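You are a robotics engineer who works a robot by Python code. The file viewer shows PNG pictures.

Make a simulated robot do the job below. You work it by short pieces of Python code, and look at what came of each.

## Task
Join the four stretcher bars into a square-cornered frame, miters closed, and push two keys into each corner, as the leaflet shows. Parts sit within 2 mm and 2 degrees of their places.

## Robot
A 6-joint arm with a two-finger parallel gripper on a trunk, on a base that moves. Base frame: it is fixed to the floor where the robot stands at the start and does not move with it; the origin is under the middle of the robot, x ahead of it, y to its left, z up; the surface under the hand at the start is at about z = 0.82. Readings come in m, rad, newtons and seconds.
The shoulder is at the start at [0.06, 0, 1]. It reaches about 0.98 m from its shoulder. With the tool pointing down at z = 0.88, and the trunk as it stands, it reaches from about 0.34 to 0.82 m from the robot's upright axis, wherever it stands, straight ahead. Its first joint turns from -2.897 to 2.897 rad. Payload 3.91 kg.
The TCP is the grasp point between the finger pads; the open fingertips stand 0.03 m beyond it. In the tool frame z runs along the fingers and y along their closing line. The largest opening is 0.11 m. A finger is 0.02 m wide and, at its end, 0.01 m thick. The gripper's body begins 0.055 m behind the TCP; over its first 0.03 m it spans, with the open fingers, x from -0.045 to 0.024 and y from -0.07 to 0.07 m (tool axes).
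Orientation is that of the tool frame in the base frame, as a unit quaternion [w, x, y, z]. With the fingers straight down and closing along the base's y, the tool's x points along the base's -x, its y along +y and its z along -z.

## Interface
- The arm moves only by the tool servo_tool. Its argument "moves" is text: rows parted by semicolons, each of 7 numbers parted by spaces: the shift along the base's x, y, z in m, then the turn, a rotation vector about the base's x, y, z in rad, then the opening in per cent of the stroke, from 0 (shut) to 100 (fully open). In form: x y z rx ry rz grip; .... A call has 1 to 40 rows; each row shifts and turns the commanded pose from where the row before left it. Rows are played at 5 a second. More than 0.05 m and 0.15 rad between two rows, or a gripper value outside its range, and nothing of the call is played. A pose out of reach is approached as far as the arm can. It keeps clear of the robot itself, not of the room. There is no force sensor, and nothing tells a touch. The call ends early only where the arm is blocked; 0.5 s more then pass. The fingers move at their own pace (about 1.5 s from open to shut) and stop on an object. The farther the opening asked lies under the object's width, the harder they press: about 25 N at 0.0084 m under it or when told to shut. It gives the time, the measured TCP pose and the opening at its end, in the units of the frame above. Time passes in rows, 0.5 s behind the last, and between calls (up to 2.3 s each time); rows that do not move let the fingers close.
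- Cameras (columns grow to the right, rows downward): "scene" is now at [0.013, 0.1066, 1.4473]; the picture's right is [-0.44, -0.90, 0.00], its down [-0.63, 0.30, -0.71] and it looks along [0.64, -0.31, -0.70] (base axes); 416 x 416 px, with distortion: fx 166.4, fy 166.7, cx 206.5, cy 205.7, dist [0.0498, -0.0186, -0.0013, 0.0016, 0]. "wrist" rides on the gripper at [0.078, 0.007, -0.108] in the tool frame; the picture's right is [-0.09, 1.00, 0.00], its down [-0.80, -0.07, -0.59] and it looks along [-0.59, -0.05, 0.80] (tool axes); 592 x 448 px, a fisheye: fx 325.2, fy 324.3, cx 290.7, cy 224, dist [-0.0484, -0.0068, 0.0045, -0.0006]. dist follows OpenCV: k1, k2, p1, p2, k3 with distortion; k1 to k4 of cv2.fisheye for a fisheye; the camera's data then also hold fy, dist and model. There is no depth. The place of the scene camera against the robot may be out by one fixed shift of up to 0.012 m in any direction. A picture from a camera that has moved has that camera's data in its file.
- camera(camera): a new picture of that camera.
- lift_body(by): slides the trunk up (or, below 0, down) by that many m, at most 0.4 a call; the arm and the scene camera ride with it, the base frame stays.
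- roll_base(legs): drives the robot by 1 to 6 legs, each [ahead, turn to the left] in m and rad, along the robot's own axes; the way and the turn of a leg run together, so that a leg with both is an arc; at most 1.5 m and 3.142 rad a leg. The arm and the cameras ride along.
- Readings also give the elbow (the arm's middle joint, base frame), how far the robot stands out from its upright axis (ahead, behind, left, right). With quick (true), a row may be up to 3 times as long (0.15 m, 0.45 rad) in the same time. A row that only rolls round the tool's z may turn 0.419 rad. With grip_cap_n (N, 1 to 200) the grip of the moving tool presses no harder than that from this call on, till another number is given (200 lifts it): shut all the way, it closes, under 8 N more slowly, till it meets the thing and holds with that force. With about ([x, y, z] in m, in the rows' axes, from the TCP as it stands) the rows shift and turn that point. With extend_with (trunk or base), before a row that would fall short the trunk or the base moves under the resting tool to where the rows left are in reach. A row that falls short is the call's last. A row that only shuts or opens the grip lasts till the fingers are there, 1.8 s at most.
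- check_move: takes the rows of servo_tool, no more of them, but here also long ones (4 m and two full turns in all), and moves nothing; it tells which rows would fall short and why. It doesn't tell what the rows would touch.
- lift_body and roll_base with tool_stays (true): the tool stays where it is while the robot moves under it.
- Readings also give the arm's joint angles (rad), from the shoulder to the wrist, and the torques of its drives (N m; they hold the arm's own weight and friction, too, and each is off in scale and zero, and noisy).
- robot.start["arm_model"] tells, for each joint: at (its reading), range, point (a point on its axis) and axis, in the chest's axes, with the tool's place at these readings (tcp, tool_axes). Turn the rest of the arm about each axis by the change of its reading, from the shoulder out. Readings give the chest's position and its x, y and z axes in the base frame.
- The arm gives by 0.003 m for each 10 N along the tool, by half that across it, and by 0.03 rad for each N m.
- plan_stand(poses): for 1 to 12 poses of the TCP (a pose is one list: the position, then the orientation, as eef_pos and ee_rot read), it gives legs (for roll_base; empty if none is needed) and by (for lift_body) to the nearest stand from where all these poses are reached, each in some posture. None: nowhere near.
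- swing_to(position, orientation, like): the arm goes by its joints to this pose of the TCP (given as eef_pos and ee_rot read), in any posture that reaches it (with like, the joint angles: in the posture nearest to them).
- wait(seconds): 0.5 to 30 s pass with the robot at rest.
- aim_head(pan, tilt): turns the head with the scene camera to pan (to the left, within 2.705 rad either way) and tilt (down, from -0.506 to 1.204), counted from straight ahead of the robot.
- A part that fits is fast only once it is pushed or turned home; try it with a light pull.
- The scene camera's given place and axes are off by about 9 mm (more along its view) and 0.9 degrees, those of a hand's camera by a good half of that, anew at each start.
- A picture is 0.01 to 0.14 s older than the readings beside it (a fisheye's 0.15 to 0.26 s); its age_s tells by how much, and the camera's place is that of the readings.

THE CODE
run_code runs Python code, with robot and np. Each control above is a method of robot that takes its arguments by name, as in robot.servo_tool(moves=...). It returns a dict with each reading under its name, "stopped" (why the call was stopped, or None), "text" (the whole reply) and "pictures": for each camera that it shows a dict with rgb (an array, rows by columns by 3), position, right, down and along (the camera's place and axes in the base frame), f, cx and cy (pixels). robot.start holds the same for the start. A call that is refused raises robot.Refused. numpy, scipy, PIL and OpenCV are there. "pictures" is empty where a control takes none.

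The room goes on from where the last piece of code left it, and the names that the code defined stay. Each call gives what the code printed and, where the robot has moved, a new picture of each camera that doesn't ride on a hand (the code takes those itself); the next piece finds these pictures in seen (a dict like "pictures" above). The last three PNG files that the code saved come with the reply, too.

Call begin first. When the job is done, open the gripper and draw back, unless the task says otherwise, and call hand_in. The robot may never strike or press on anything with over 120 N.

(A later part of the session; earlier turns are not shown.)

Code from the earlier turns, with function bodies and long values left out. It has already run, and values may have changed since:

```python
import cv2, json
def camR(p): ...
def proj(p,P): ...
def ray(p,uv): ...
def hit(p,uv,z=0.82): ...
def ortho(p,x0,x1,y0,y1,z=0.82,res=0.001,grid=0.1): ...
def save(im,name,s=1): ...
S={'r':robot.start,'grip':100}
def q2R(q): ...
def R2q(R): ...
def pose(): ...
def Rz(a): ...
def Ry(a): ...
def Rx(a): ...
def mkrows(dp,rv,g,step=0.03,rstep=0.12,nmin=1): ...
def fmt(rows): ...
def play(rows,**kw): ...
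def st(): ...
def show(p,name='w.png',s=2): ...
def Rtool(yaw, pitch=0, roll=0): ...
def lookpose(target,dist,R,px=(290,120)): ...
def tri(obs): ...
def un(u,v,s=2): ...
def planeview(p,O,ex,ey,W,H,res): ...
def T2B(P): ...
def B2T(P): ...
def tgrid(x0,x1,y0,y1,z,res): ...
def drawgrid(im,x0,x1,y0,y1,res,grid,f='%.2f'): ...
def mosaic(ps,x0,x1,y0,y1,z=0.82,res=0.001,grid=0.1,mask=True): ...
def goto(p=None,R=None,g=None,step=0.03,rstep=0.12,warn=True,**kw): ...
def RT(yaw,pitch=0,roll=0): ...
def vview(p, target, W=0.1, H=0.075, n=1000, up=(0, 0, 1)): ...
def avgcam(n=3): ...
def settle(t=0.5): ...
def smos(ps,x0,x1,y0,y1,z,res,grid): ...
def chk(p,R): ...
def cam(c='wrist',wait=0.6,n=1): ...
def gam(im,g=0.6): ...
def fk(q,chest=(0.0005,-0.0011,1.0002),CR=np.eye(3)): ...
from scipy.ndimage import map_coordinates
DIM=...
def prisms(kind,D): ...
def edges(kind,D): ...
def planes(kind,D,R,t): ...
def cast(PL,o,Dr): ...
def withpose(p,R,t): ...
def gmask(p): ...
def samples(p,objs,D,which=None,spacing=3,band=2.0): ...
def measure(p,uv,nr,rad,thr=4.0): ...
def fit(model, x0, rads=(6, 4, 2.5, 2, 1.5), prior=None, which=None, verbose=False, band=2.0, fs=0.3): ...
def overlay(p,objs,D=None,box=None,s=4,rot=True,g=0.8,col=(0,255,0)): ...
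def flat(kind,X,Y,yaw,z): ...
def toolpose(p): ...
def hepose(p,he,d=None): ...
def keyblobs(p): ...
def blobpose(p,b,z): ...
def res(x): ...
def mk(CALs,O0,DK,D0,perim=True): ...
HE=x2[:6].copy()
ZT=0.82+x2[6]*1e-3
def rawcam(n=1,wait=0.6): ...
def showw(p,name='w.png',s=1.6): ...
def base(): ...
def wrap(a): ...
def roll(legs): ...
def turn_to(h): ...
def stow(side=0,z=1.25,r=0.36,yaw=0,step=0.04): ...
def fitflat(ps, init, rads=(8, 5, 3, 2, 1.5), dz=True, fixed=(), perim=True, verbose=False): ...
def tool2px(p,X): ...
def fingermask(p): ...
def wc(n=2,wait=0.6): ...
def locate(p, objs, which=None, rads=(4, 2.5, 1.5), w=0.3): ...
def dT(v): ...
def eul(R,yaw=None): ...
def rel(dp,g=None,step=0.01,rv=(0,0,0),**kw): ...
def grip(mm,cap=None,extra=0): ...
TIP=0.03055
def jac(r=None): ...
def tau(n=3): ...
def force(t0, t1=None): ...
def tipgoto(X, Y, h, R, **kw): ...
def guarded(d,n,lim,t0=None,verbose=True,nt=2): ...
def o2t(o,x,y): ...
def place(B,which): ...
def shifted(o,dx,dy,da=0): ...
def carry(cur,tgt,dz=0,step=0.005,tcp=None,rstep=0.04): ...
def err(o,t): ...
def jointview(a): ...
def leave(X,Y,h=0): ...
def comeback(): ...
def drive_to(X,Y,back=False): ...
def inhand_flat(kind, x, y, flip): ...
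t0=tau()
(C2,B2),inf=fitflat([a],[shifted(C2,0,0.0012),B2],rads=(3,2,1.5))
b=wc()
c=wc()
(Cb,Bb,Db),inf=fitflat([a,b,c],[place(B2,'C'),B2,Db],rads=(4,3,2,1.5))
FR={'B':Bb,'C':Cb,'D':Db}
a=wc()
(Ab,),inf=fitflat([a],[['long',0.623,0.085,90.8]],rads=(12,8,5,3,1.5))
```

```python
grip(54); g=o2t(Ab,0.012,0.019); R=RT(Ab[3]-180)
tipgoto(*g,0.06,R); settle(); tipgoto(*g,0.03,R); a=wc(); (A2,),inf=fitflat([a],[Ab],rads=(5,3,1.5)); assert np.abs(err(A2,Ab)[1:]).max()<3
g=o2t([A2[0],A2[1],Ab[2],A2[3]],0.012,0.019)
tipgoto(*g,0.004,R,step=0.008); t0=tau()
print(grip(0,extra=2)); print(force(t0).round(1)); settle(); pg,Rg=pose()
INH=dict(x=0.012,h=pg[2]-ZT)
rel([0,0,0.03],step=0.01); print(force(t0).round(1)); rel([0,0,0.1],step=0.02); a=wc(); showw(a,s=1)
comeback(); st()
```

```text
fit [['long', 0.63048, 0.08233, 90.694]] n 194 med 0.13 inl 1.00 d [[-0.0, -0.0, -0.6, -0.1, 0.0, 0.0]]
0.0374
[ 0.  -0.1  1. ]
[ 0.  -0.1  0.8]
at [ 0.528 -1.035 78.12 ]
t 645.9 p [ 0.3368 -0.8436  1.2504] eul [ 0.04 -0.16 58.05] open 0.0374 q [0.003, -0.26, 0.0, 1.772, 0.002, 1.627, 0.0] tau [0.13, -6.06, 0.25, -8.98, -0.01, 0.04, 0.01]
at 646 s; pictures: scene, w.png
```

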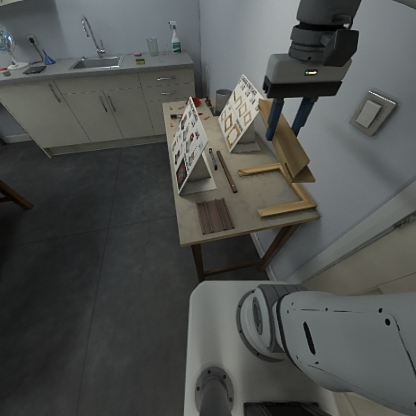

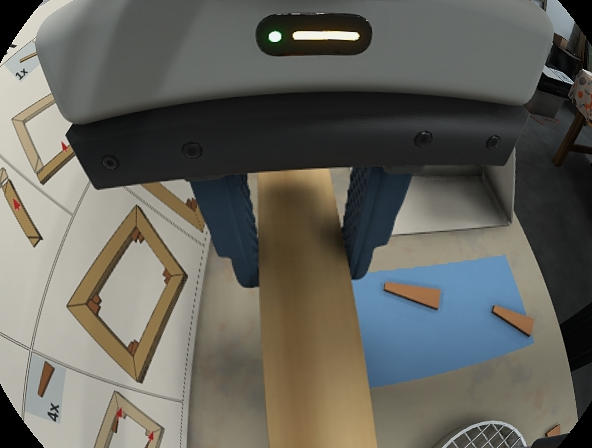

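```python
tg=shifted(place(Bb,'A'),-0.0415,0); g=o2t(tg,0.012,0.019); print(tg,g)
goto(T2B([0.70,-0.52,1.15]),RT(90)); goto(T2B([0.70,-0.52,1.02]),RT(tg[3]+180)); a=wc()
(C2,B2,D2),inf=fitflat([a],[Cb,Bb,Db],rads=(5,3,1.5)); print(err(C2,Cb),err(B2,Bb),err(D2,Db))
goto(T2B([*g,ZT+INH['h']+0.03]),RT(tg[3]+180),step=0.02); b=wc(); showw(b)
cur=inhand_flat('long',0.012,0.019,180); print(cur)
(A2,C2,B2,D2),inf=fitflat([b],[cur+[0.03],Cb,Bb,Db],rads=(5,3,1.5)); print(err(C2,Cb),err(B2,Bb),err(D2,Db))
```

```text
['long', 0.6326481929129492, -0.48549192223786863, -89.89100000000002] [ 0.6517 -0.4975]
fit [['short', 0.80001, -0.33198, -179.858], ['long', 0.92765, -0.48276, 89.99], ['short', 0.81213, -0.63802, 0.197]] n 330 med 0.07 inl 0.97 d [[-0.0, 0.0, -0.3, 0.1, 0.2, -0.0]]
[-0.03 -0.98 -0.17] [ 2.25 -0.18 -0.12] [11.62  0.24  0.34]
['long', 0.6330498306795498, -0.4857128178023068, -89.68760209690623]
fit [['long', 0.63291, -0.48572, -89.494, 0.03], ['short', 0.79999, -0.33296, -179.689], ['long', 0.92745, -0.4839, 89.933], ['short', 0.80455, -0.63719, -0.197]] n 319 med 0.09 inl 0.98 d [[-0.0, 0.0, -1.3, 0.3, 0.1, -0.0]]
[0. 0. 0.] [ 1.11  0.02 -0.18] [ 4.04  1.05 -0.05]
at 653 s; pictures: scene, w.png
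```

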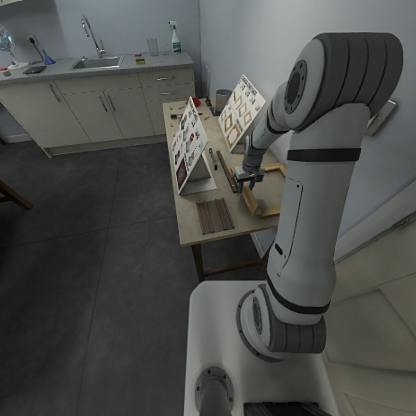

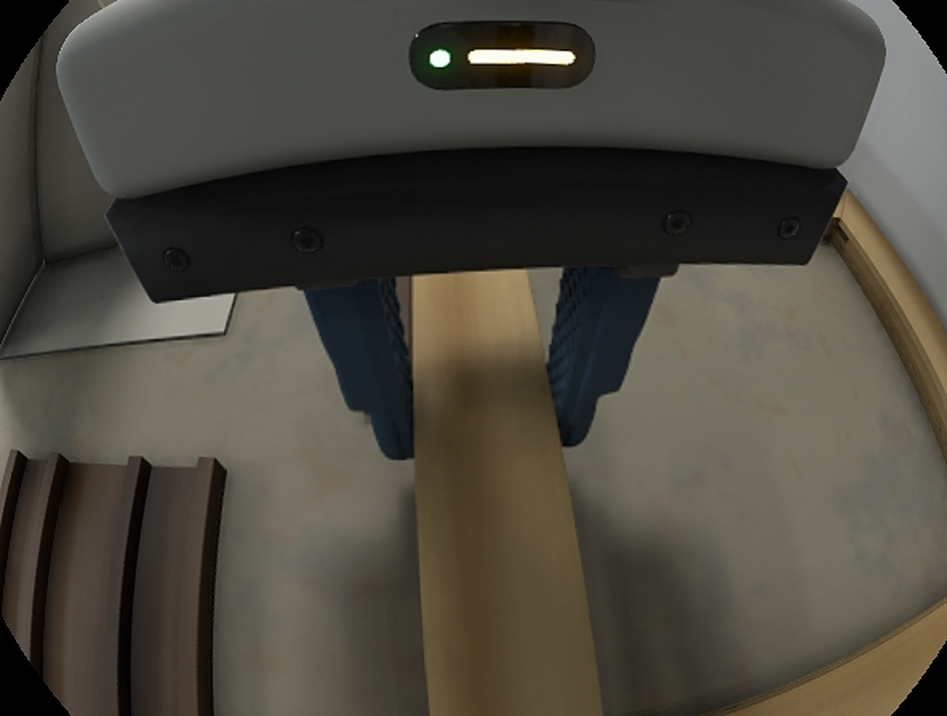

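```python
rel([-0.0003,0,-0.006],rv=(0,0,np.radians(-0.33))); t0=tau()
F,_=guarded([0,0,-0.0015],19,1.5,t0,nt=1); print((pose()[0][2]-ZT-INH['h'])*1e3)
```

```text
steps 17 F [[-0.0, -0.1, 0.3], [-0.1, 0.0, 0.4], [-0.2, -0.0, 0.4], [-0.1, -0.1, 1.1], [-0.1, -0.2, 0.8], [-0.3, -0.1, 0.3], [0.2, -0.2, 0.7], [-0.1, -0.1, 0.5], [-0.1, -0.0, 0.2], [0.0, -0.0, 0.4], [-0.0, -0.1, -0.1], [0.0, -0.1, 0.5], [-0.0, -0.3, 0.6], [-0.0, -0.2, 0.7], [0.2, -0.3, 1.2], [-0.3, 0.3, -0.5], [-0.4, -0.8, -2.8]]
-0.19999999999997797
at 672 s; pictures: scene
```

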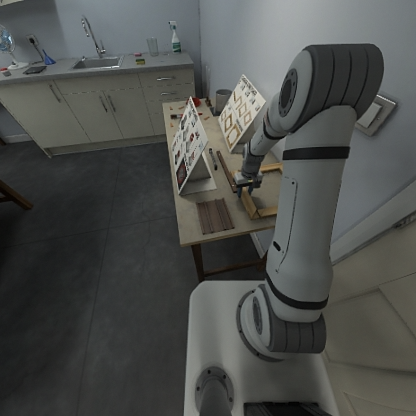

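```python
grip(54); rel([0,0,0.04]); grip(110)
goto(T2B([0.70,-0.38,0.93]),RT(90,0)); a=wc()
goto(T2B([0.70,-0.59,0.93]),RT(90,0)); b=wc()
goto(T2B([0.72,-0.485,1.03]),RT(0,-8)); c=wc(); showw(c,s=1.3)
Ab=[*A2[:3],-89.85]
(Ab,Cb,Bb,Db),inf=fitflat([a,b,c],[Ab,Cb,Bb,Db],rads=(4,3,2,1.5)); print('A',err(Ab,place(Bb,'A')),'C',err(Cb,place(Bb,'C')),'D',err(Db,place(Bb,'D')))
save(np.hstack([overlay(p,inf['objs'],box=(150,400,40,260),s=2.6) for p in inf['ps'][:2]]),'o.png')
```

```text
fit [['long', 0.63236, -0.48355, -90.131], ['short', 0.80054, -0.33225, -179.734], ['long', 0.92729, -0.48452, 89.903], ['short', 0.80056, -0.63746, -0.136]] n 1773 med 0.10 inl 0.97 d [[-0.4, 0.4, 0.1, 0.4, 0.6, -0.2], [0.1, -0.9, -0.5, -0.6, 0.4, -0.6], [0.3, 0.5, -0.2, 0.9, -0.2, -0.1]]
A [ -0.47 -41.61  -0.03] C [0.35 0.04 0.36] D [ 0.19 -1.05 -0.04]
at 684 s; pictures: scene, w.png, o.png
```

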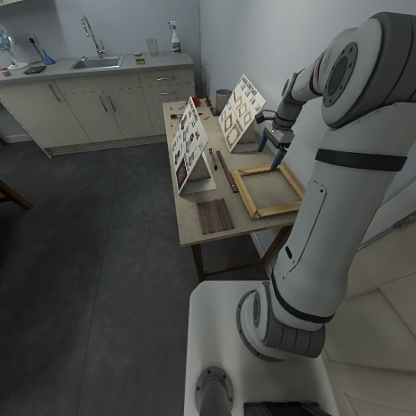

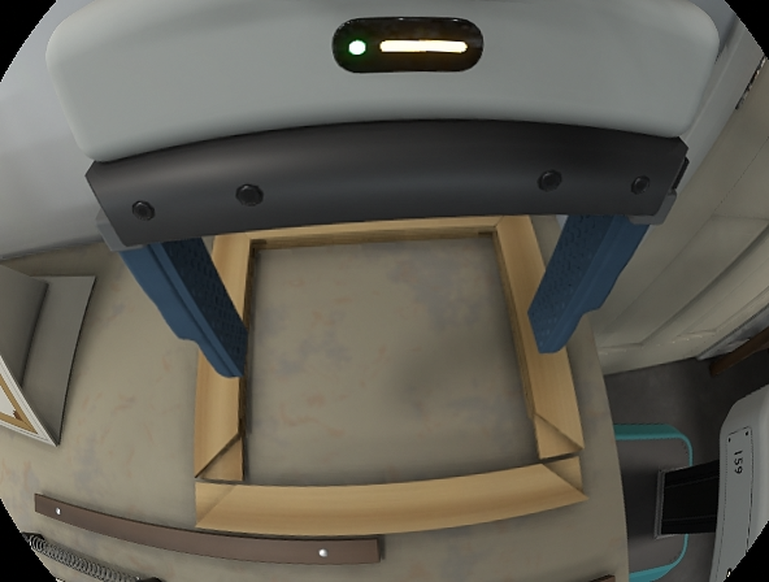

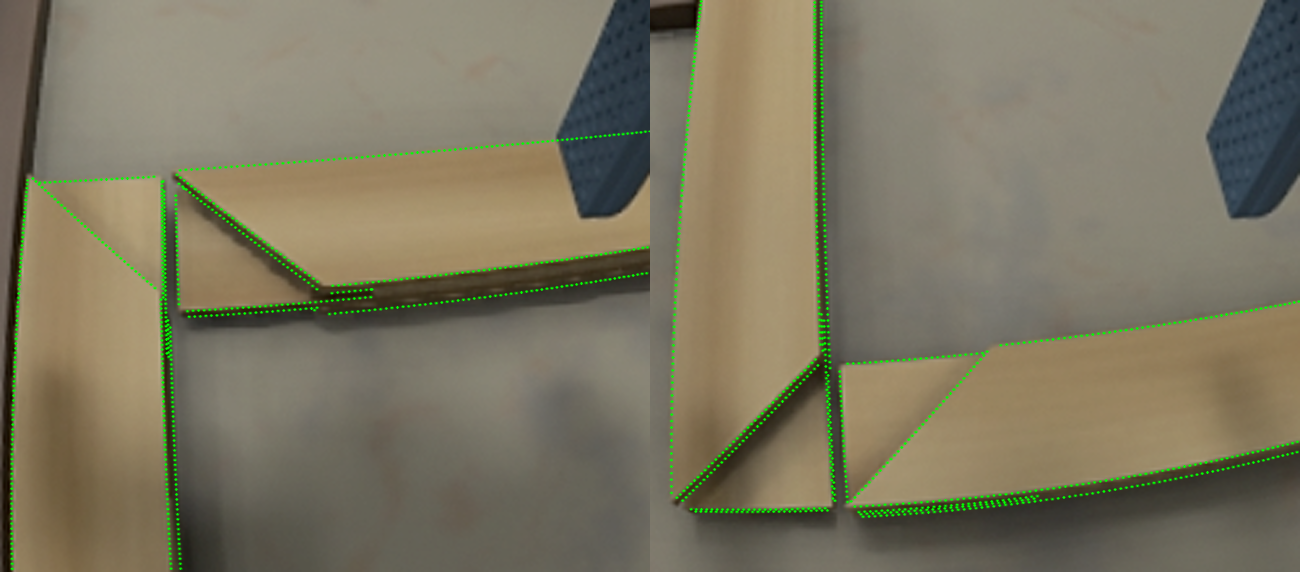

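```python
grip(52); g=o2t(Ab,0.016,0.019); R=RT(Ab[3]+180)
goto(T2B([*g,0.98]),R); tipgoto(*g,0.05,R); settle(); tipgoto(*g,0.03,R); settle(); tipgoto(*g,0.005,R,step=0.01); t0=tau()
print(grip(0,extra=2)); print(force(t0).round(1))
rel([0,-0.0014,-0.0005],rv=(0,0,np.radians(0.1))); print(force(t0).round(1))
for i in range(11):
    rel([0.003,0,0]); F=force(t0,tau(1)); print(F.round(1),end=' ')
    if F[0]>4: break
    if F[2]>0.7: rel([0,0,-0.0004])
a=wc(); showw(a,s=1.3); st()
```

```text
0.0379
[-0.2 -0.7 -0.2]
[-0.  -0.8 -0.3]
[-0.4  0.4 -0.2] [-0.  -1.4  0.5] [-0.2  0.4 -0.6] [ 0.4  0.2 -0.7] [-0.2 -1.4  0.2] [-0.4  0.7 -1. ] [-0.1 -1.4  1.1] [ 0.5 -0.9 -2.2] [ 0.3 -0.5 -0.1] [-0.2 -0.7  0.5] [-0.1  1.2 -0.9] t 710.1 p [ 0.4745 -0.703   0.8563] eul [-0.19  0.13 70.05] open 0.0379 q [0.087, 0.531, 0.0, 1.934, -0.002, 0.677, -0.29] tau [0.07, -21.25, 0.19, -6.3, -0.13, 0.13, 0.1]
at 710 s; pictures: scene, w.png
```

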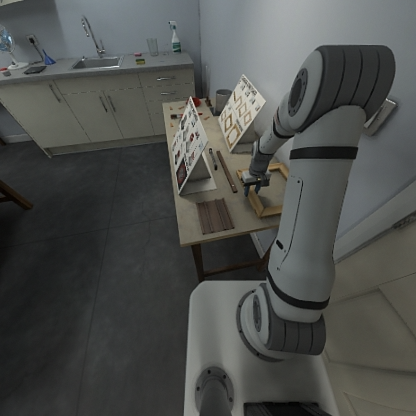

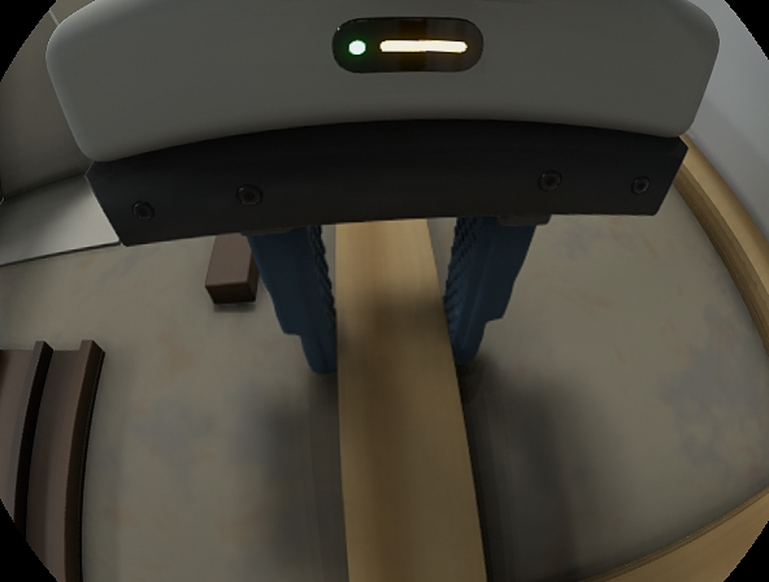

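```python
F,_=guarded([0.002,0,0],3,3.0,t0,nt=1)
grip(52); rel([0,0,0.04]); grip(110)
def survey4(h=0.925,yaw=None):
    ps=[]
    for X,Y,yw,pi in [(0.72,-0.38,90,0),(0.72,-0.585,90,0),(0.845,-0.59,0,5),(0.845,-0.38,0,5)]:
        goto(T2B([X,Y,h]),RT(yw,pi),step=0.04); ps.append(wc())
    return ps
def fitframe(ps,rads=(4,3,2,1.5)):
    o,inf=fitflat(ps,[FR[k] for k in 'BCDA'],rads=rads)
    for k,v in zip('BCDA',o): FR[k]=v
    print({k:err(FR[k],place(FR['B'],k)).tolist() for k in 'CDA'}); return inf
def corners(ps,res=0.00022,r=0.032,z=0.02,g=0.7):
    B=FR['B']; Ll,Ls=DIM['Ll'],DIM['Ls']; out=[]
    for x,y in [(Ll/2-.025,.025),(-Ll/2+.025,.025),(Ll/2-.025,Ls-.025),(-Ll/2+.025,Ls-.025)]:
        c=o2t(B,x,y); P=T2B([*c,ZT+z]); best=None
        for p in ps:
            uv=proj(p,T2B([[c[0]+i*r*.8,c[1]+j*r*.8,ZT+z] for i in(-1,0,1) for j in(-1,0,1)])).round().astype(int)
            ok=(uv[:,0]>0)&(uv[:,0]<591)&(uv[:,1]>0)&(uv[:,1]<447); sc=gmask(p)[uv[ok,1],uv[ok,0]].sum()-np.linalg.norm(p['position']-P)*10
            if best is None or sc>best[0]: best=(sc,p)
        out.append(gam(mosaic([best[1]],c[0]-r,c[0]+r,c[1]-r,c[1]+r,z=ZT+z,res=res,grid=0,mask=False),g))
    return np.vstack([np.hstack(out[:2]),np.hstack(out[2:])])
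FR={'B':Bb,'C':Cb,'D':Db,'A':shifted(Ab,0.039,-0.0014)}
ps=survey4(); inf=fitframe(ps); save(corners(inf['ps']),'o.png')
```

```text
steps 3 F [[0.0, 1.1, -0.8], [0.5, 1.1, -3.5], [0.0, 0.7, -0.6]]
fit [['long', 0.92704, -0.48491, 90.144], ['short', 0.80907, -0.33262, -179.633], ['short', 0.80019, -0.6381, -0.087], ['long', 0.67038, -0.48487, -90.122]] n 2001 med 0.10 inl 0.98 d [[0.4, -0.3, 0.2, -0.2, 0.4, -0.1], [-0.1, 0.4, 0.5, 0.2, 0.3, 0.1], [0.2, -0.0, -0.1, 0.4, 0.0, 0.3], [-0.5, -0.0, 0.4, -0.4, 0.7, -0.1]]
{'C': [-9.07, -0.49, 0.22], 'D': [-0.57, -0.77, -0.23], 'A': [-0.69, -3.34, -0.27]}
at 726 s; pictures: scene, o.png
```

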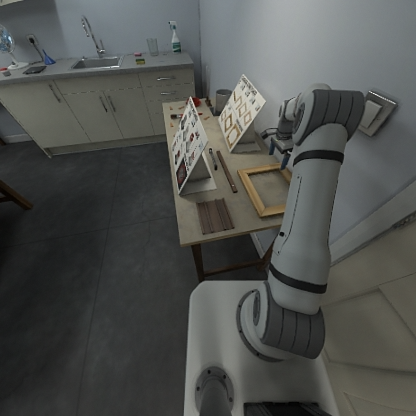

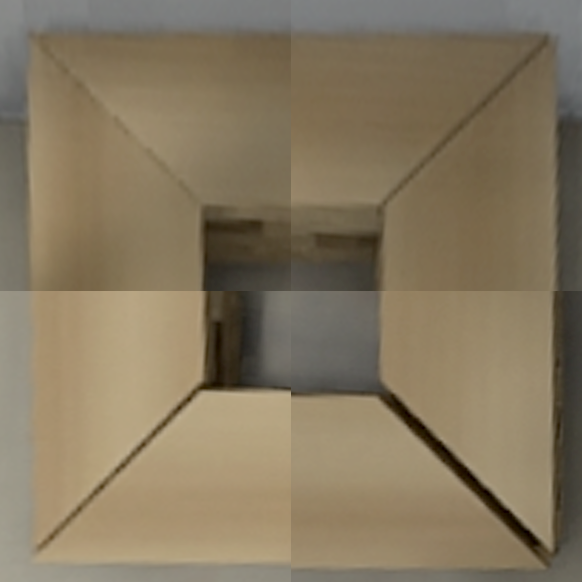

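```python
src5=r'''
CORN={'FL':('B','C'),'NL':('C','A'),'NR':('A','D'),'FR':('D','B')}   # first bar's +x end meets the second's -x end
def blen(o): return DIM['Ll'] if o[0]=='long' else DIM['Ls']
def miter(p,cn,F=None):
    F=F or FR; a,b=[F[k] for k in CORN[cn]]; La,Lb=blen(a)/2,blen(b)/2
    ts=np.linspace(0.005,0.033,29)
    Pa=np.array([o2t(a,La-t,t) for t in ts]); Pb=np.array([o2t(b,-Lb+t,t) for t in ts]); n=Rz(a[3]+45)[:2,0]
    mid=(Pa+Pb)/2; g0=((Pb-Pa)@n).mean(); s=np.arange(-50,51)*1e-4
    P=mid[:,None]+s[None,:,None]*n; uv=proj(p,T2B(np.concatenate([P,np.full(P.shape[:2]+(1,),ZT+DIM['H'])],-1)))
    Me=cv2.erode(gmask(p),np.ones((5,5),np.uint8)); ok=((uv[...,0]>2)&(uv[...,0]<589)&(uv[...,1]>2)&(uv[...,1]<445)).all(1)
    ok[ok]=(Me[uv[ok][...,1].round().astype(int),uv[ok][...,0].round().astype(int)]>0).all(1)
    if ok.sum()<10: return None
    I=map_coordinates(p['rgb'].astype(float).mean(2),[uv[ok][...,1],uv[ok][...,0]],order=1).mean(0)
    sm=np.convolve(I,np.ones(5)/5,'same'); bg=np.interp(s,[s[7],s[-8]],[I[:15].mean(),I[-15:].mean()]); d=1-I/bg
    k=10+np.argmax((1-sm/bg)[10:-10]); h=d>d[k]*0.35; i0=i1=k
    while i0>0 and h[i0-1]: i0-=1
    while i1<len(s)-1 and h[i1+1]: i1+=1
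    sl=slice(max(0,i0-2),i1+3); dd=np.clip(d[sl],0,None); g=dd.sum()*1e-4/0.68; c=(dd*s[sl]).sum()/max(dd.sum(),1e-9)
    dist=np.linalg.norm(p['position']-T2B([*mid[14],ZT+0.02]))
    return dict(g=g,c=c,g0=g0,depth=d[k],dist=dist,n=ok.sum())
def fitframe(ps,rads=(4,3,2,1.5),keys=(),quiet=False,bars='BCDA'):
    F0={k:list(v) for k,v in FR.items()}; n=len(bars)
    def cur(x):
        F=dict(F0)
        for i,k in enumerate(bars): o=F0[k]; F[k]=[o[0],*o2t(o,x[3*i]*1e-3,x[3*i+1]*1e-3).tolist(),float(o[3]+x[3*i+2])]
        return F
    def model(x):
        F=cur(x); return [hepose(p,HE,x[3*n+6*i:3*n+6*i+6]) for i,p in enumerate(ps)],[flat(*F[k],ZT) for k in 'BCDA']+list(keys),DIM
    prior=lambda x: np.r_[(x[:3*n].reshape(-1,3)*[1.5,.1,.3]).ravel(),(x[3*n:].reshape(-1,6)*np.array([2,2,1,.7,.7,.7])).ravel()]
    x,inf=fit(model,np.zeros(3*n+6*len(ps)),rads=rads,prior=prior,which=range(4))
    FR.update(cur(x)); inf['ps'],inf['objs'],_=model(x); inf['d']=x[3*n:].reshape(-1,6)
    ax={k:[] for k in 'BCDA'}; G={}
    for cn,(ka,kb) in CORN.items():
        ms=[m for m in (miter(p,cn) for p in inf['ps']) if m]
        if not ms: continue
        m=min(ms,key=lambda m:m['dist']/m['n']); G[cn]=round(m['g']*1e3,2)
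        if m['depth']>0.05:
            ax[ka].append(np.sqrt(2)*((m['c']-m['g']/2)+m['g0']/2)); ax[kb].append(np.sqrt(2)*((m['c']+m['g']/2)-m['g0']/2))
    for k,v in ax.items():
        if v and k in bars: FR[k]=[FR[k][0],*o2t(FR[k],np.mean(v),0).tolist(),FR[k][3]]
    inf['objs']=[flat(*FR[k],ZT) for k in 'BCDA']+list(keys); inf['G']=G
    if not quiet: print('n',inf['n'],'med %.2f inl %.2f'%(inf['med'],inf['inl']),'B',np.round(FR['B'][1:],4),{k:err(FR[k],place(FR['B'],k)).tolist() for k in 'CDA'},'gaps',G,'ax',{k:(np.array(v)*1e3).round(1).tolist() for k,v in ax.items()})
    return inf
'''
exec(src5)
FR['C'][1]=0.8003
inf=fitframe(ps); inf=fitframe(ps,rads=(2,1.5))
for cn in CORN: print(cn,[{k:round(float(v)*(1e3 if k in('g','c','g0') else 1),2) for k,v in m.items()} for m in (miter(p,cn) for p in inf['ps']) if m])
```

```text
n 2016 med 0.10 inl 0.98 B [ 0.9271 -0.4845 90.1405] {'C': [0.54, 0.0, 0.24], 'D': [-0.05, -1.21, -0.23], 'A': [-0.59, -3.31, -0.28]} gaps {'FL': np.float64(0.19), 'NL': np.float64(1.07), 'NR': np.float64(3.81), 'FR': np.float64(0.6)} ax {'B': [1.3, -0.4], 'C': [0.8, 0.3], 'D': [0.6, 0.4], 'A': [-0.3, -0.4]}
n 1984 med 0.10 inl 0.98 B [ 0.9271 -0.4845 90.1424] {'C': [0.58, 0.01, 0.25], 'D': [-0.02, -1.22, -0.23], 'A': [-0.57, -3.29, -0.26]} gaps {'FL': np.float64(0.21), 'NL': np.float64(1.06), 'NR': np.float64(3.81), 'FR': np.float64(0.6)} ax {'B': [1.0, -0.8], 'C': [0.3, -0.2], 'D': [0.6, 0.3], 'A': [-0.0, -0.1]}
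FL [{'g': 0.25, 'c': 0.32, 'g0': 0.67, 'depth': 0.12, 'dist': 0.29, 'n': 29.0}, {'g': 0.37, 'c': 0.11, 'g0': 0.67, 'depth': 0.17, 'dist': 0.33, 'n': 29.0}, {'g': 0.21, 'c': 0.38, 'g0': 0.67, 'depth': 0.09, 'dist': 0.24, 'n': 29.0}]
NL [{'g': 1.06, 'c': -0.07, 'g0': 0.87, 'depth': 0.52, 'dist': 0.22, 'n': 29.0}]
NR [{'g': 3.84, 'c': 0.03, 'g0': 3.69, 'depth': 0.94, 'dist': 0.2, 'n': 29.0}]
FR [{'g': 0.72, 'c': -0.45, 'g0': 1.12, 'depth': 0.3, 'dist': 0.28, 'n': 29.0}, {'g': 0.6, 'c': -0.34, 'g0': 1.12, 'depth': 0.26, 'dist': 0.24, 'n': 29.0}, {'g': 0.72, 'c': -0.2, 'g0': 1.12, 'depth': 0.32, 'dist': 0.34, 'n': 29.0}]
at 726 s; pictures: none, as the robot has not moved
```

```python
src5=src5.replace("/0.68","/max(0.8,d[k])").replace("G[cn]=round(m['g']*1e3,2)","G[cn]=round(float(m['g'])*1e3,2)"); exec(src5)
DIM.update(Ll=0.3048,Ls=0.254,W=0.038)
inf=fitframe(ps); inf=fitframe(ps,rads=(2,1.5))
tA=place(FR['B'],'A'); print(tA,FR['A'])
R=RT(0.0); Xo=FR['A'][1]
tipgoto(Xo-0.017,-0.485,0.06,R); settle(); tipgoto(Xo-0.017,-0.485,0.03,R); settle(); tipgoto(Xo-0.016,-0.485,0.006,R,step=0.008)
a=wc(); inf=fitframe([a],rads=(3,2,1.5)); showw(a); print(inf['d'],B2T(a['tp'][0]),eul(a['tp'][1]))
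```

```text
n 1983 med 0.10 inl 0.98 B [ 0.9274 -0.4844 90.1432] {'C': [0.54, 0.08, 0.25], 'D': [-0.29, -1.13, -0.23], 'A': [-0.26, -3.08, -0.27]} gaps {'FL': 0.18, 'NL': 0.91, 'NR': 2.77, 'FR': 0.51} ax {'B': [0.9, -0.8], 'C': [0.2, -0.3], 'D': [-0.1, 0.2], 'A': [0.0, 0.5]}
n 1982 med 0.10 inl 0.98 B [ 0.9274 -0.4844 90.1428] {'C': [0.54, 0.08, 0.25], 'D': [-0.31, -1.12, -0.23], 'A': [-0.28, -3.1, -0.27]} gaps {'FL': 0.18, 'NL': 0.91, 'NR': 2.77, 'FR': 0.51} ax {'B': [0.9, -0.8], 'C': [0.3, -0.3], 'D': [-0.1, 0.3], 'A': [-0.3, 0.2]}
['long', 0.6733991521751459, -0.4850664125228756, -89.85724202681831] ['long', 0.6702966670687545, -0.484796344106201, -90.13149967494556]
n 335 med 0.09 inl 0.99 B [ 0.9274 -0.4844 90.1428] {'C': [-0.4, -0.67, 0.16], 'D': [-1.06, -1.92, -0.59], 'A': [-0.48, -2.46, -0.28]} gaps {'NL': 0.83, 'NR': 1.71} ax {'B': [], 'C': [-0.9], 'D': [-0.9], 'A': [-1.2, 0.8]}
[[-0.1151  0.0398 -0.0736  0.1337  0.1078 -0.1037]] [ 0.654  -0.4857  0.8554] [ 0.3693 -0.0074 -0.0251]
at 732 s; pictures: scene, w.png
```

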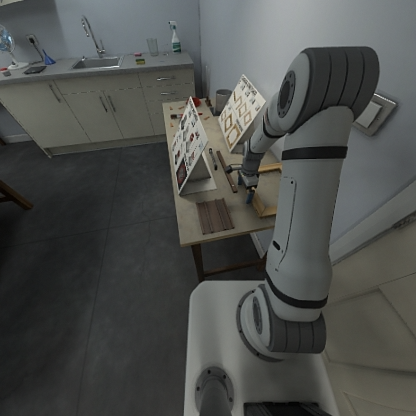

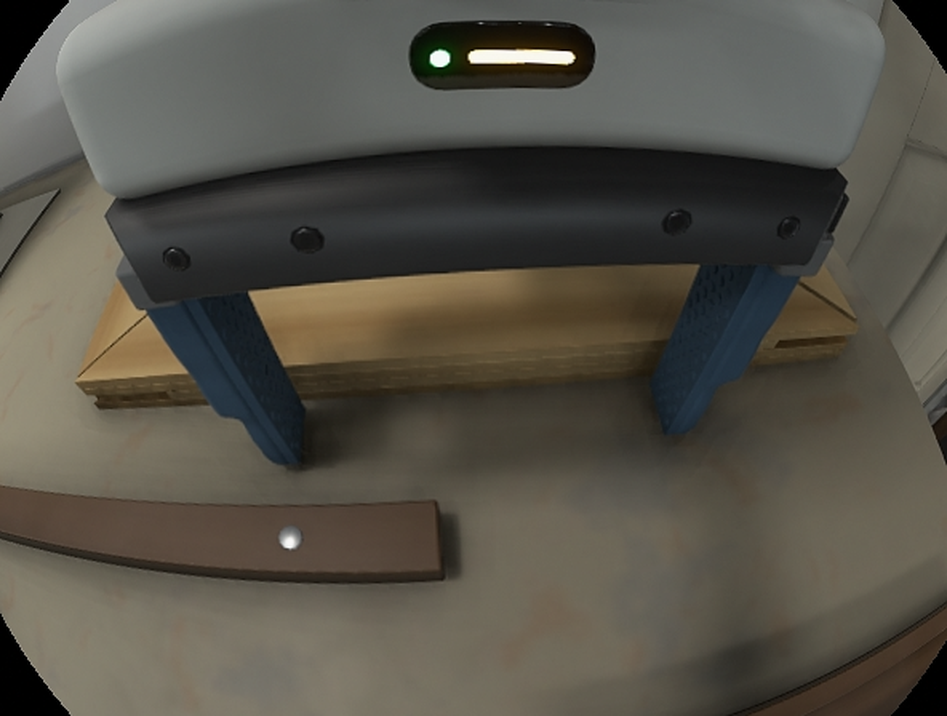

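```python
FR0={k:list(v) for k,v in FR.items()}
t0=tau(); rel([0.005,0,0],rv=(0,0,np.radians(0.3)))
def gaps(a,cns): return [round(m['g']*1e3,2) if m else None for m in (miter(a,cn) for cn in cns)]
for i in range(12):
    rel([0.0005,0,0]); a=wc(); g=gaps(a,['NL','NR']); F=force(t0,np.array(a['tau'])[[0,1,3,4,5,6]]); print(round(B2T(a['tp'][0])[0]+0.01,4),g,F.round(1))
    if max(g)<0.4 or F[0]>3 or (min(g)<0.2 and i>6): break
save(np.hstack([gam(a['rgb'][190:290,470:560][::-1,::-1]),gam(a['rgb'][190:290,40:130][::-1,::-1])]),'o.png',4)
```

```text
0.6706 [np.float64(0.85), np.float64(1.63)] [ 0.   0.1 -0.3]
0.6706 [np.float64(0.85), np.float64(1.64)] [-0.   0.2  0.3]
0.672 [np.float64(0.84), np.float64(1.05)] [ 0.   0.1 -0.1]
0.672 [np.float64(0.84), np.float64(1.07)] [-0.   0.   0.3]
0.6726 [np.float64(0.77), np.float64(0.55)] [-0.   0.   0.3]
0.6726 [np.float64(0.76), np.float64(0.51)] [0.1 0.1 0.2]
0.6731 [np.float64(0.22), np.float64(0.37)] [ 0.4 -0.1 -0.4]
at 741 s; pictures: scene, o.png
```

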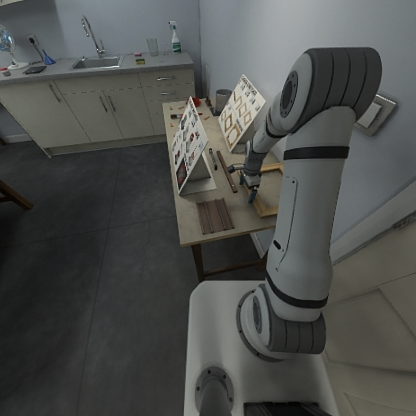

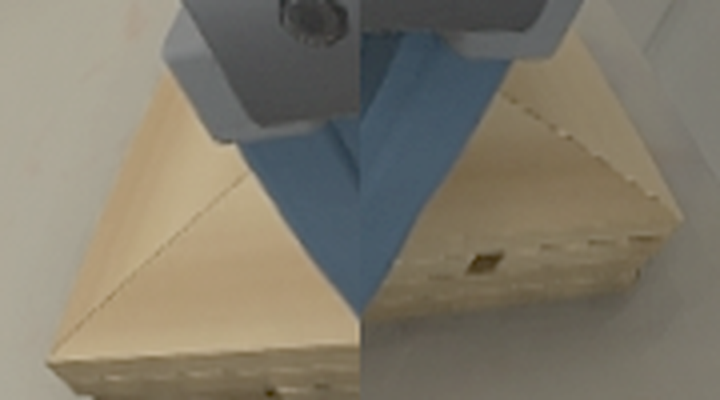

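```python
DIM['sout']=0.0044
rel([-0.005,0,0]); rel([0,0,0.05],step=0.02)
FR.update(FR0); FR['A']=place(FR['B'],'A'); FR['D']=shifted(place(FR['B'],'D'),0,-0.0008); FR['C']=place(FR['B'],'C')
def survey4(h=0.925):
    ps=[]
    for X,Y,yw,pi in [(0.72,-0.585,90,0),(0.72,-0.375,90,0),(0.85,-0.375,60,0),(0.85,-0.585,60,0)]:
        goto(T2B([X,Y,h]),RT(yw,pi),step=0.04); ps.append(wc())
    return ps
ps=survey4(); inf=fitframe(ps); inf=fitframe(ps,rads=(2,1.5)); save(corners(inf['ps']),'o.png')
```

```text
n 2075 med 0.09 inl 0.99 B [ 0.9281 -0.4841 90.0454] {'C': [0.65, 0.22, 0.27], 'D': [-0.28, -1.19, -0.12], 'A': [-0.05, -0.75, 0.41]} gaps {'FL': 0.19, 'NL': 0.19, 'NR': 0.37, 'FR': 0.59} ax {'B': [0.9, -0.3], 'C': [-0.2, -0.3], 'D': [-0.1, 0.3], 'A': [-0.8, -0.8]}
n 2078 med 0.09 inl 0.99 B [ 0.9281 -0.4841 90.044 ] {'C': [0.65, 0.22, 0.27], 'D': [-0.26, -1.2, -0.11], 'A': [-0.04, -0.75, 0.41]} gaps {'FL': 0.19, 'NL': 0.19, 'NR': 0.37, 'FR': 0.59} ax {'B': [0.6, -0.6], 'C': [0.1, 0.0], 'D': [-0.2, 0.2], 'A': [0.0, 0.0]}
at 753 s; pictures: scene, o.png
```

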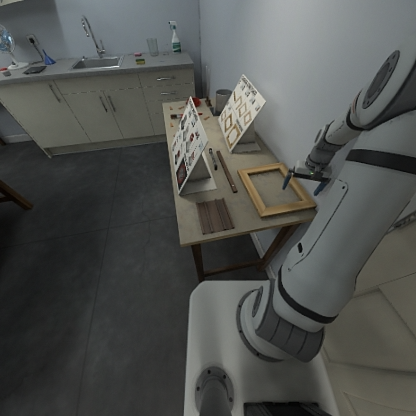

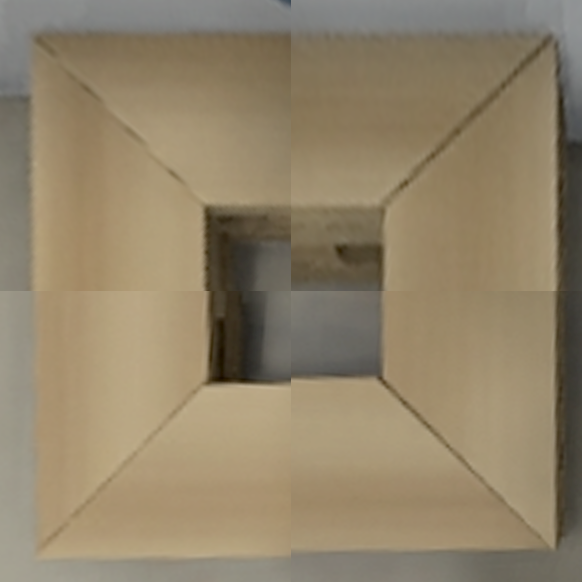

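```python
def overview():
    ps=[]
    for X,Y,h,yw,pi in [(0.80,-0.485,1.04,0,-5),(0.80,-0.49,1.06,90,-8)]:
        goto(T2B([X,Y,h]),RT(yw,pi),step=0.04); grip(110); ps.append(wc(3))
    return ps
po=overview()
for p in po:
    Fs={k:list(v) for k,v in FR.items()}; inf=fitframe([p],rads=(3,2,1.5)); FR.update(Fs)
inf=fitframe(ps+po,rads=(3,2,1.5)); print(inf['d'].round(1))
save(np.hstack([p['rgb'][::-1,::-1] for p in po]),'o.png')
```

```text
n 524 med 0.10 inl 0.98 B [ 0.9279 -0.4841 90.1594] {'C': [0.18, 0.5, 0.24], 'D': [-0.26, -1.48, -0.31], 'A': [-0.01, -0.28, 0.41]} gaps {'NL': 0.17, 'NR': 0.27} ax {'B': [], 'C': [0.0], 'D': [0.1], 'A': [0.7, 0.4]}
n 653 med 0.13 inl 0.99 B [ 0.9283 -0.4838 90.1376] {'C': [0.68, 0.95, 0.26], 'D': [0.36, -1.25, 0.0], 'A': [0.45, 0.02, 0.43]} gaps {'FL': 0.21, 'NL': 0.13, 'NR': 0.44, 'FR': 0.33} ax {'B': [0.8, -0.2], 'C': [0.7, -0.6], 'D': [1.1, 1.0], 'A': [0.9, 0.3]}
n 3254 med 0.10 inl 0.98 B [ 0.928  -0.4842 90.0776] {'C': [0.54, 0.15, 0.26], 'D': [-0.19, -1.16, -0.14], 'A': [-0.15, -0.54, 0.42]} gaps {'FL': 0.19, 'NL': 0.19, 'NR': 0.38, 'FR': 0.59} ax {'B': [0.5, -0.7], 'C': [0.2, -0.1], 'D': [0.1, 0.2], 'A': [0.2, 0.1]}
[[ 0.1 -0.2  0.1 -0.1  0.4 -0.3]
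 [-0.8 -0.5  0.7 -0.7  1.3 -0.7]
 [ 0.5  0.4 -0.1  0.1 -0.7  0.7]
 [ 0.5 -0.1 -0.6  0.9 -0.2  0. ]
 [ 0.1  0.3  0.4  0.5  0.2 -0.5]
 [-0.3  0.1  0.6  0.5  0.9 -0.8]]
at 760 s; pictures: scene, o.png
```

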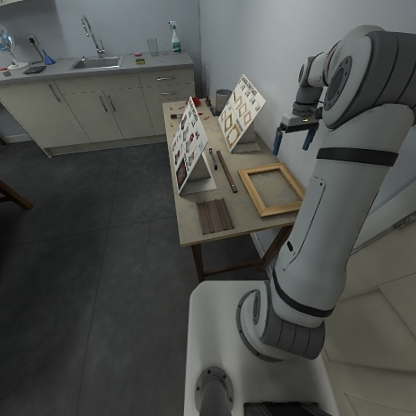

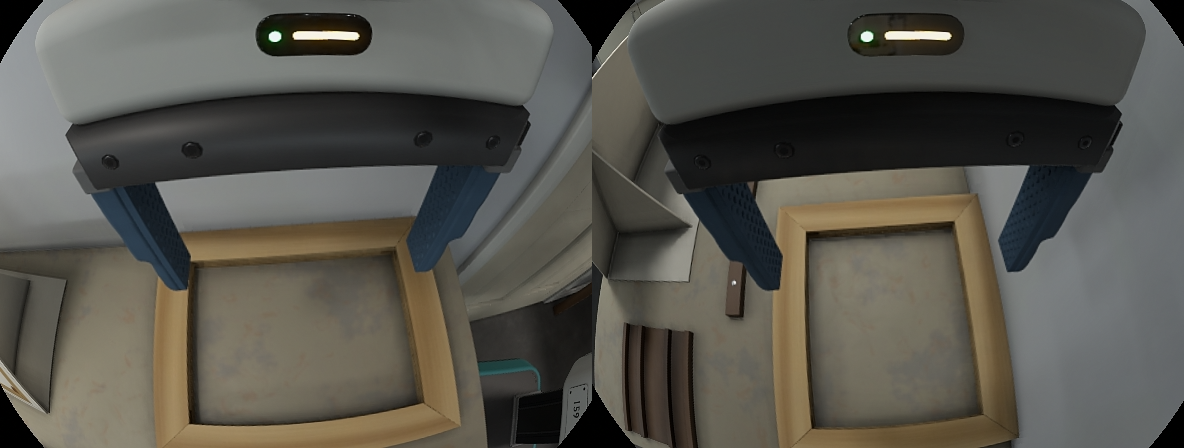

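```python
src6=r'''
def frameobjs(): return [flat(*FR[k],ZT) for k in 'BCDA']+[keyobj(k) for k in KEYS.values()]
KEYS={}
def keyobj(k): return k if isinstance(k,tuple) else flat(k[0],k[1],k[2],k[3],ZT+k[4])
def line_push(bar,tgt,s=0.0,over=0.0,opening=110,h=0.006,back=False):
    # press the bar's outer face to the line of tgt with the flat sides of both fingers
    yaw=tgt[3]+90+(180 if back else 0); R=RT(wrap(yaw)); cur=FR[bar]
    yo=min(((Rz(-tgt[3])[:2,:2]@(o2t(cur,s+d,0)-np.array(tgt[1:3])))[1]) for d in(-.065,.065))
    st_=o2t(tgt,s,min(yo,0)-0.015); p=B2T(pose()[0])
    if p[2]<0.9: goto(T2B([p[0],p[1],0.9]))
    grip(opening); goto(T2B([*st_,0.93]),R,step=0.04); settle(); tipgoto(*st_,0.028,R,step=0.015); settle(); tipgoto(*st_,h,R,step=0.008)
    u=Rz(tgt[3])[:2,1]
    for it in range(2):
        a=wc(); (pt,Rt),inf=locate(a,frameobjs(),which=range(4)); tip=B2T(pt+Rt[:,2]*0.022)[:2]; da=wrap(yaw-eul(Rt)[2])
        yfront=(tip-np.array(tgt[1:3]))@u+0.010
        if it==0: rel([*(u*(min(yo,0)-0.002-yfront)),0],rv=(0,0,np.radians(da)))
    t0=tau(1); rel([*(u*(over-yfront)),0],step=0.0007); F=force(t0,tau(1)); print('push',bar,'from',round(yfront*1e3,2),'da',round(da,2),'n',inf['n'],'F',F.round(1))
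    rel([*(-u*0.004),0]); rel([0,0,0.05],step=0.02)
def fullsurvey(show=True):
    ps=survey4()+overview(); ks=[keyobj(k) for k in KEYS.values()]
    fitframe(ps,rads=(4,2.5),keys=ks,quiet=True); inf=fitframe(ps,rads=(2,1.5),keys=ks)
    if show: save(corners(inf['ps']),'o.png')
    return ps,inf
'''
exec(src6)
tA=place(FR['B'],'A'); tD=place(FR['B'],'D')
line_push('A',tA,s=-0.03); FR['A']=tA; FR['C']=place(FR['B'],'C')
line_push('D',tD,s=0.0); FR['D']=tD
ps,inf=fullsurvey()
```

```text
push A from -3.26 da 0.06 n 290 F [ 0.   0.2 -0.9]
push D from -3.12 da -0.05 n 230 F [0.1 1.  0. ]
n 3434 med 0.10 inl 0.98 B [ 0.9279 -0.4828 90.0814] {'C': [0.7, 0.25, -0.03], 'D': [-0.34, -0.45, 0.05], 'A': [0.21, -0.24, 0.05]} gaps {'FL': 0.16, 'NL': 0.14, 'NR': 0.2, 'FR': 0.12} ax {'B': [0.7, -0.5], 'C': [0.6, -0.3], 'D': [0.1, -0.0], 'A': [0.1, -0.1]}
at 800 s; pictures: scene, o.png
```

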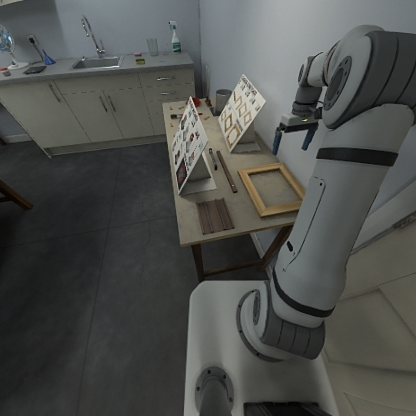

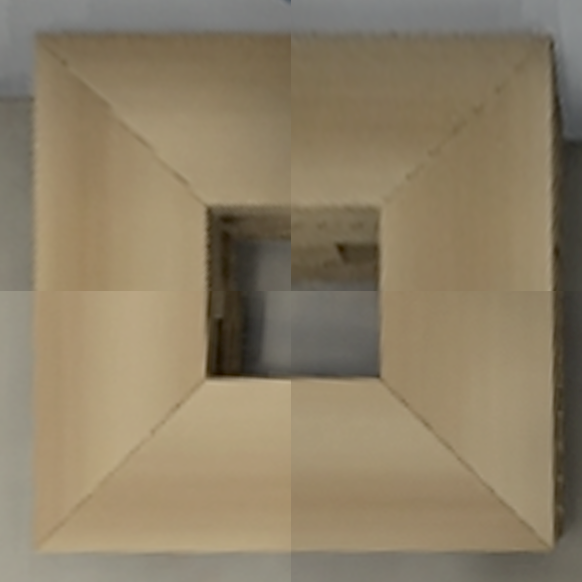

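```python
src7=r'''
def azim(XY):
    x,y,h=base(); sh=np.array([x,y])+0.06*Rz(h)[:2,0]; d=np.array(XY[:2])-sh; return np.degrees(np.arctan2(d[1],d[0]))
def travel(X,Y,z,yaw,pitch=0,step=0.04):
    # straight move that turns the wrist the way its last joint allows
    p0=B2T(pose()[0]); q0=np.degrees(S['r']['joint angles'][6]); y0=eul(pose()[1])[2]
    q1=wrap(azim([X,Y])-yaw); assert abs(q1)<170,q1
    dy=wrap(azim([X,Y])-azim(p0))-(q1-q0); dy=wrap(yaw-y0)+360*round((dy-wrap(yaw-y0))/360)
    n=int(np.ceil(abs(dy)/150)) or 1
    for i in range(1,n+1):
        r=goto(T2B(p0+(np.array([X,Y,z])-p0)*i/n),RT(y0+dy*i/n,pitch*i/n),step=step,rstep=0.14)
    return r
def slide_bar(k,xg,flip,d,op=50):
    o=FR[k]; g=o2t(o,xg,0.019); yaw=wrap(o[3]+flip); grip(op)
    travel(*g,0.92,yaw); R=RT(yaw); settle(); tipgoto(*g,0.028,R,step=0.015); a=wc(); (pt,Rt),inf=locate(a,frameobjs(),which=range(4))
    rel([*(g-B2T(pt)[:2]),ZT+0.006+TIP-pt[2]],rv=(0,0,np.radians(wrap(yaw-eul(Rt)[2]))),step=0.008); t0=tau(2)
    w=grip(0,cap=10,extra=2); rel([0,0,-0.0004]); n=int(np.ceil(np.linalg.norm(d)/0.008)); Fs=[]
    for i in range(n):
        rel([d[0]/n,d[1]/n,0],step=0.003); F=force(t0,tau(1)); Fs.append(F.round(1).tolist())
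        if np.abs(F[:2]).max()>4: print('resistance'); break
        if F[2]>0.8: rel([0,0,-0.0004])
    print(k,w,Fs); grip(op-4,cap=200); rel([0,0,0.05],step=0.02); FR[k]=shifted(o,*d)
'''
exec(src7)
slide_bar('A',0.018,180,(-0.0325,0))
slide_bar('C',0.0,180,(-0.032,0))
slide_bar('D',0.0,0,(-0.032,0))
po=overview(); inf=fitframe(po,rads=(4,3,2,1.5)); save(np.hstack([p['rgb'][::-1,::-1] for p in po]),'o.png')
```

```text
A 0.0377 [[-0.1, 1.2, -2.4], [0.2, -0.2, -1.4], [-0.2, 0.2, -2.0], [0.4, 0.8, -2.8], [-0.8, 0.0, -1.5]]
C 0.0376 [[-0.2, -0.0, 1.1], [0.3, -0.2, 0.4], [0.3, -0.1, 1.0], [-0.3, -0.4, -1.8]]
D 0.0377 [[0.8, 0.5, -1.9], [-0.1, -0.2, -2.0], [0.3, 1.0, -2.3], [0.9, -0.1, -3.6]]
n 958 med 0.13 inl 0.88 B [ 0.9267 -0.4827 90.1028] {'C': [31.52, 0.04, -0.16], 'D': [-31.48, -1.07, -0.15], 'A': [-0.38, -36.19, 1.63]} gaps {'FL': 0.0, 'NR': 1.92, 'FR': 0.0} ax {'B': [], 'C': [], 'D': [-0.2], 'A': [-0.5]}
at 859 s; pictures: scene, o.png
```

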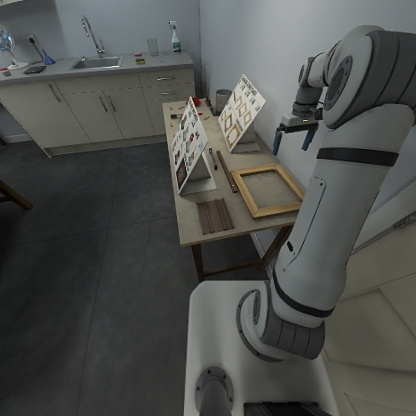

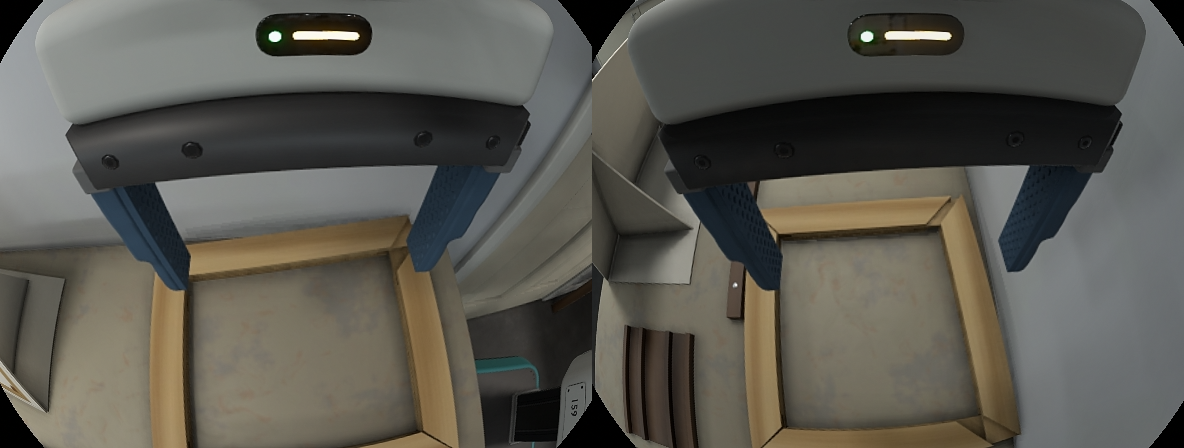

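```python
for p in po: p['mask']=fingermask(p)
save(np.hstack([mosaic([p],0.59,0.94,-0.67,-0.30,z=ZT+0.02,res=0.00055,grid=0.05,mask=False) for p in po]),'o.png')
```

```text
at 859 s; pictures: o.png
```

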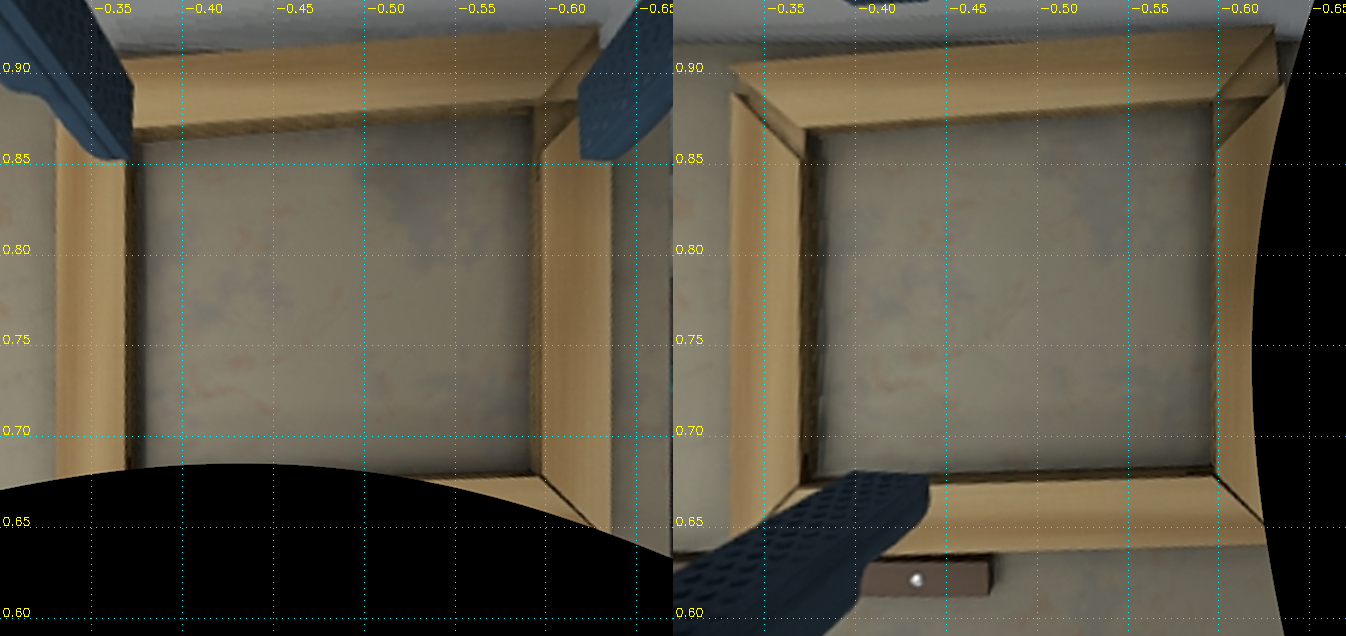

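```python
FR['B']=['long',0.9165,-0.4825,94.0]
(o1,o2,o3,o4),inf=fitflat(po,[FR[k] for k in 'BCDA'],rads=(5,3,2,1.5))
FR['B']=o1; FR['A']=o4; FR['C']=[o2[0],FR['C'][1],o2[2],o2[3]]; FR['D']=[o3[0],FR['D'][1],o3[2],o3[3]]
GOAL=['long',0.8960,-0.4828,90.08]
def top_drag(k,tgt,press=6.0,yin=0.028,pitch=25,flip=-90):
    o=FR[k]; yaw=wrap(o[3]+flip); R=RT(yaw,pitch); grip(110)
    c=o2t(o,0,yin)+Rz(yaw)[:2,0]*0.01*np.cos(np.radians(pitch))
    travel(*(c-Rz(yaw)[:2,0]*0.03),0.93,yaw,pitch); tipgoto(*c,0.045,R); settle(); tipgoto(*c,0.025,R,step=0.008)
    F,t0=guarded([0,0,-0.001],10,press-1,nt=1,verbose=False); print(F.round(1))
    carry(o,tgt,step=0.002,rstep=0.01); print(force(t0).round(1)); rel([0,0,0.004],step=0.002); rel([0,0,0.04],step=0.02)
top_drag('B',shifted(GOAL,0.001,0)); FR['B']=shifted(GOAL,0.003,0)
po=overview(); (o1,),inf=fitflat(po,[FR['B']],rads=(8,5,3,2,1.5),fixed=[flat(*FR[k],ZT) for k in 'CDA'])
save(mosaic([po[1]],0.59,0.94,-0.67,-0.30,z=ZT+0.02,res=0.00055,grid=0.05,mask=False),'o.png')
```

```text
fit [['long', 0.91627, -0.47989, 94.259], ['short', 0.76256, -0.33051, -180.082], ['short', 0.76865, -0.63645, -0.054], ['long', 0.63703, -0.50451, -88.219]] n 1203 med 0.11 inl 0.98 d [[0.0, -0.2, 0.6, -0.3, 0.1, -0.2], [-0.0, 0.2, 0.6, 0.7, -0.2, 0.2]]
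[-0.8  1.  -5.4]
[-1.6 -0.8 -3.9]
fit [['long', 0.91286, -0.5041, 93.653]] n 428 med 0.11 inl 0.96 d [[-0.0, 0.0, 0.1, 0.1, -0.0, -0.3], [0.0, -0.0, 0.1, -0.1, 0.1, 0.3]]
at 886 s; pictures: scene, o.png
```

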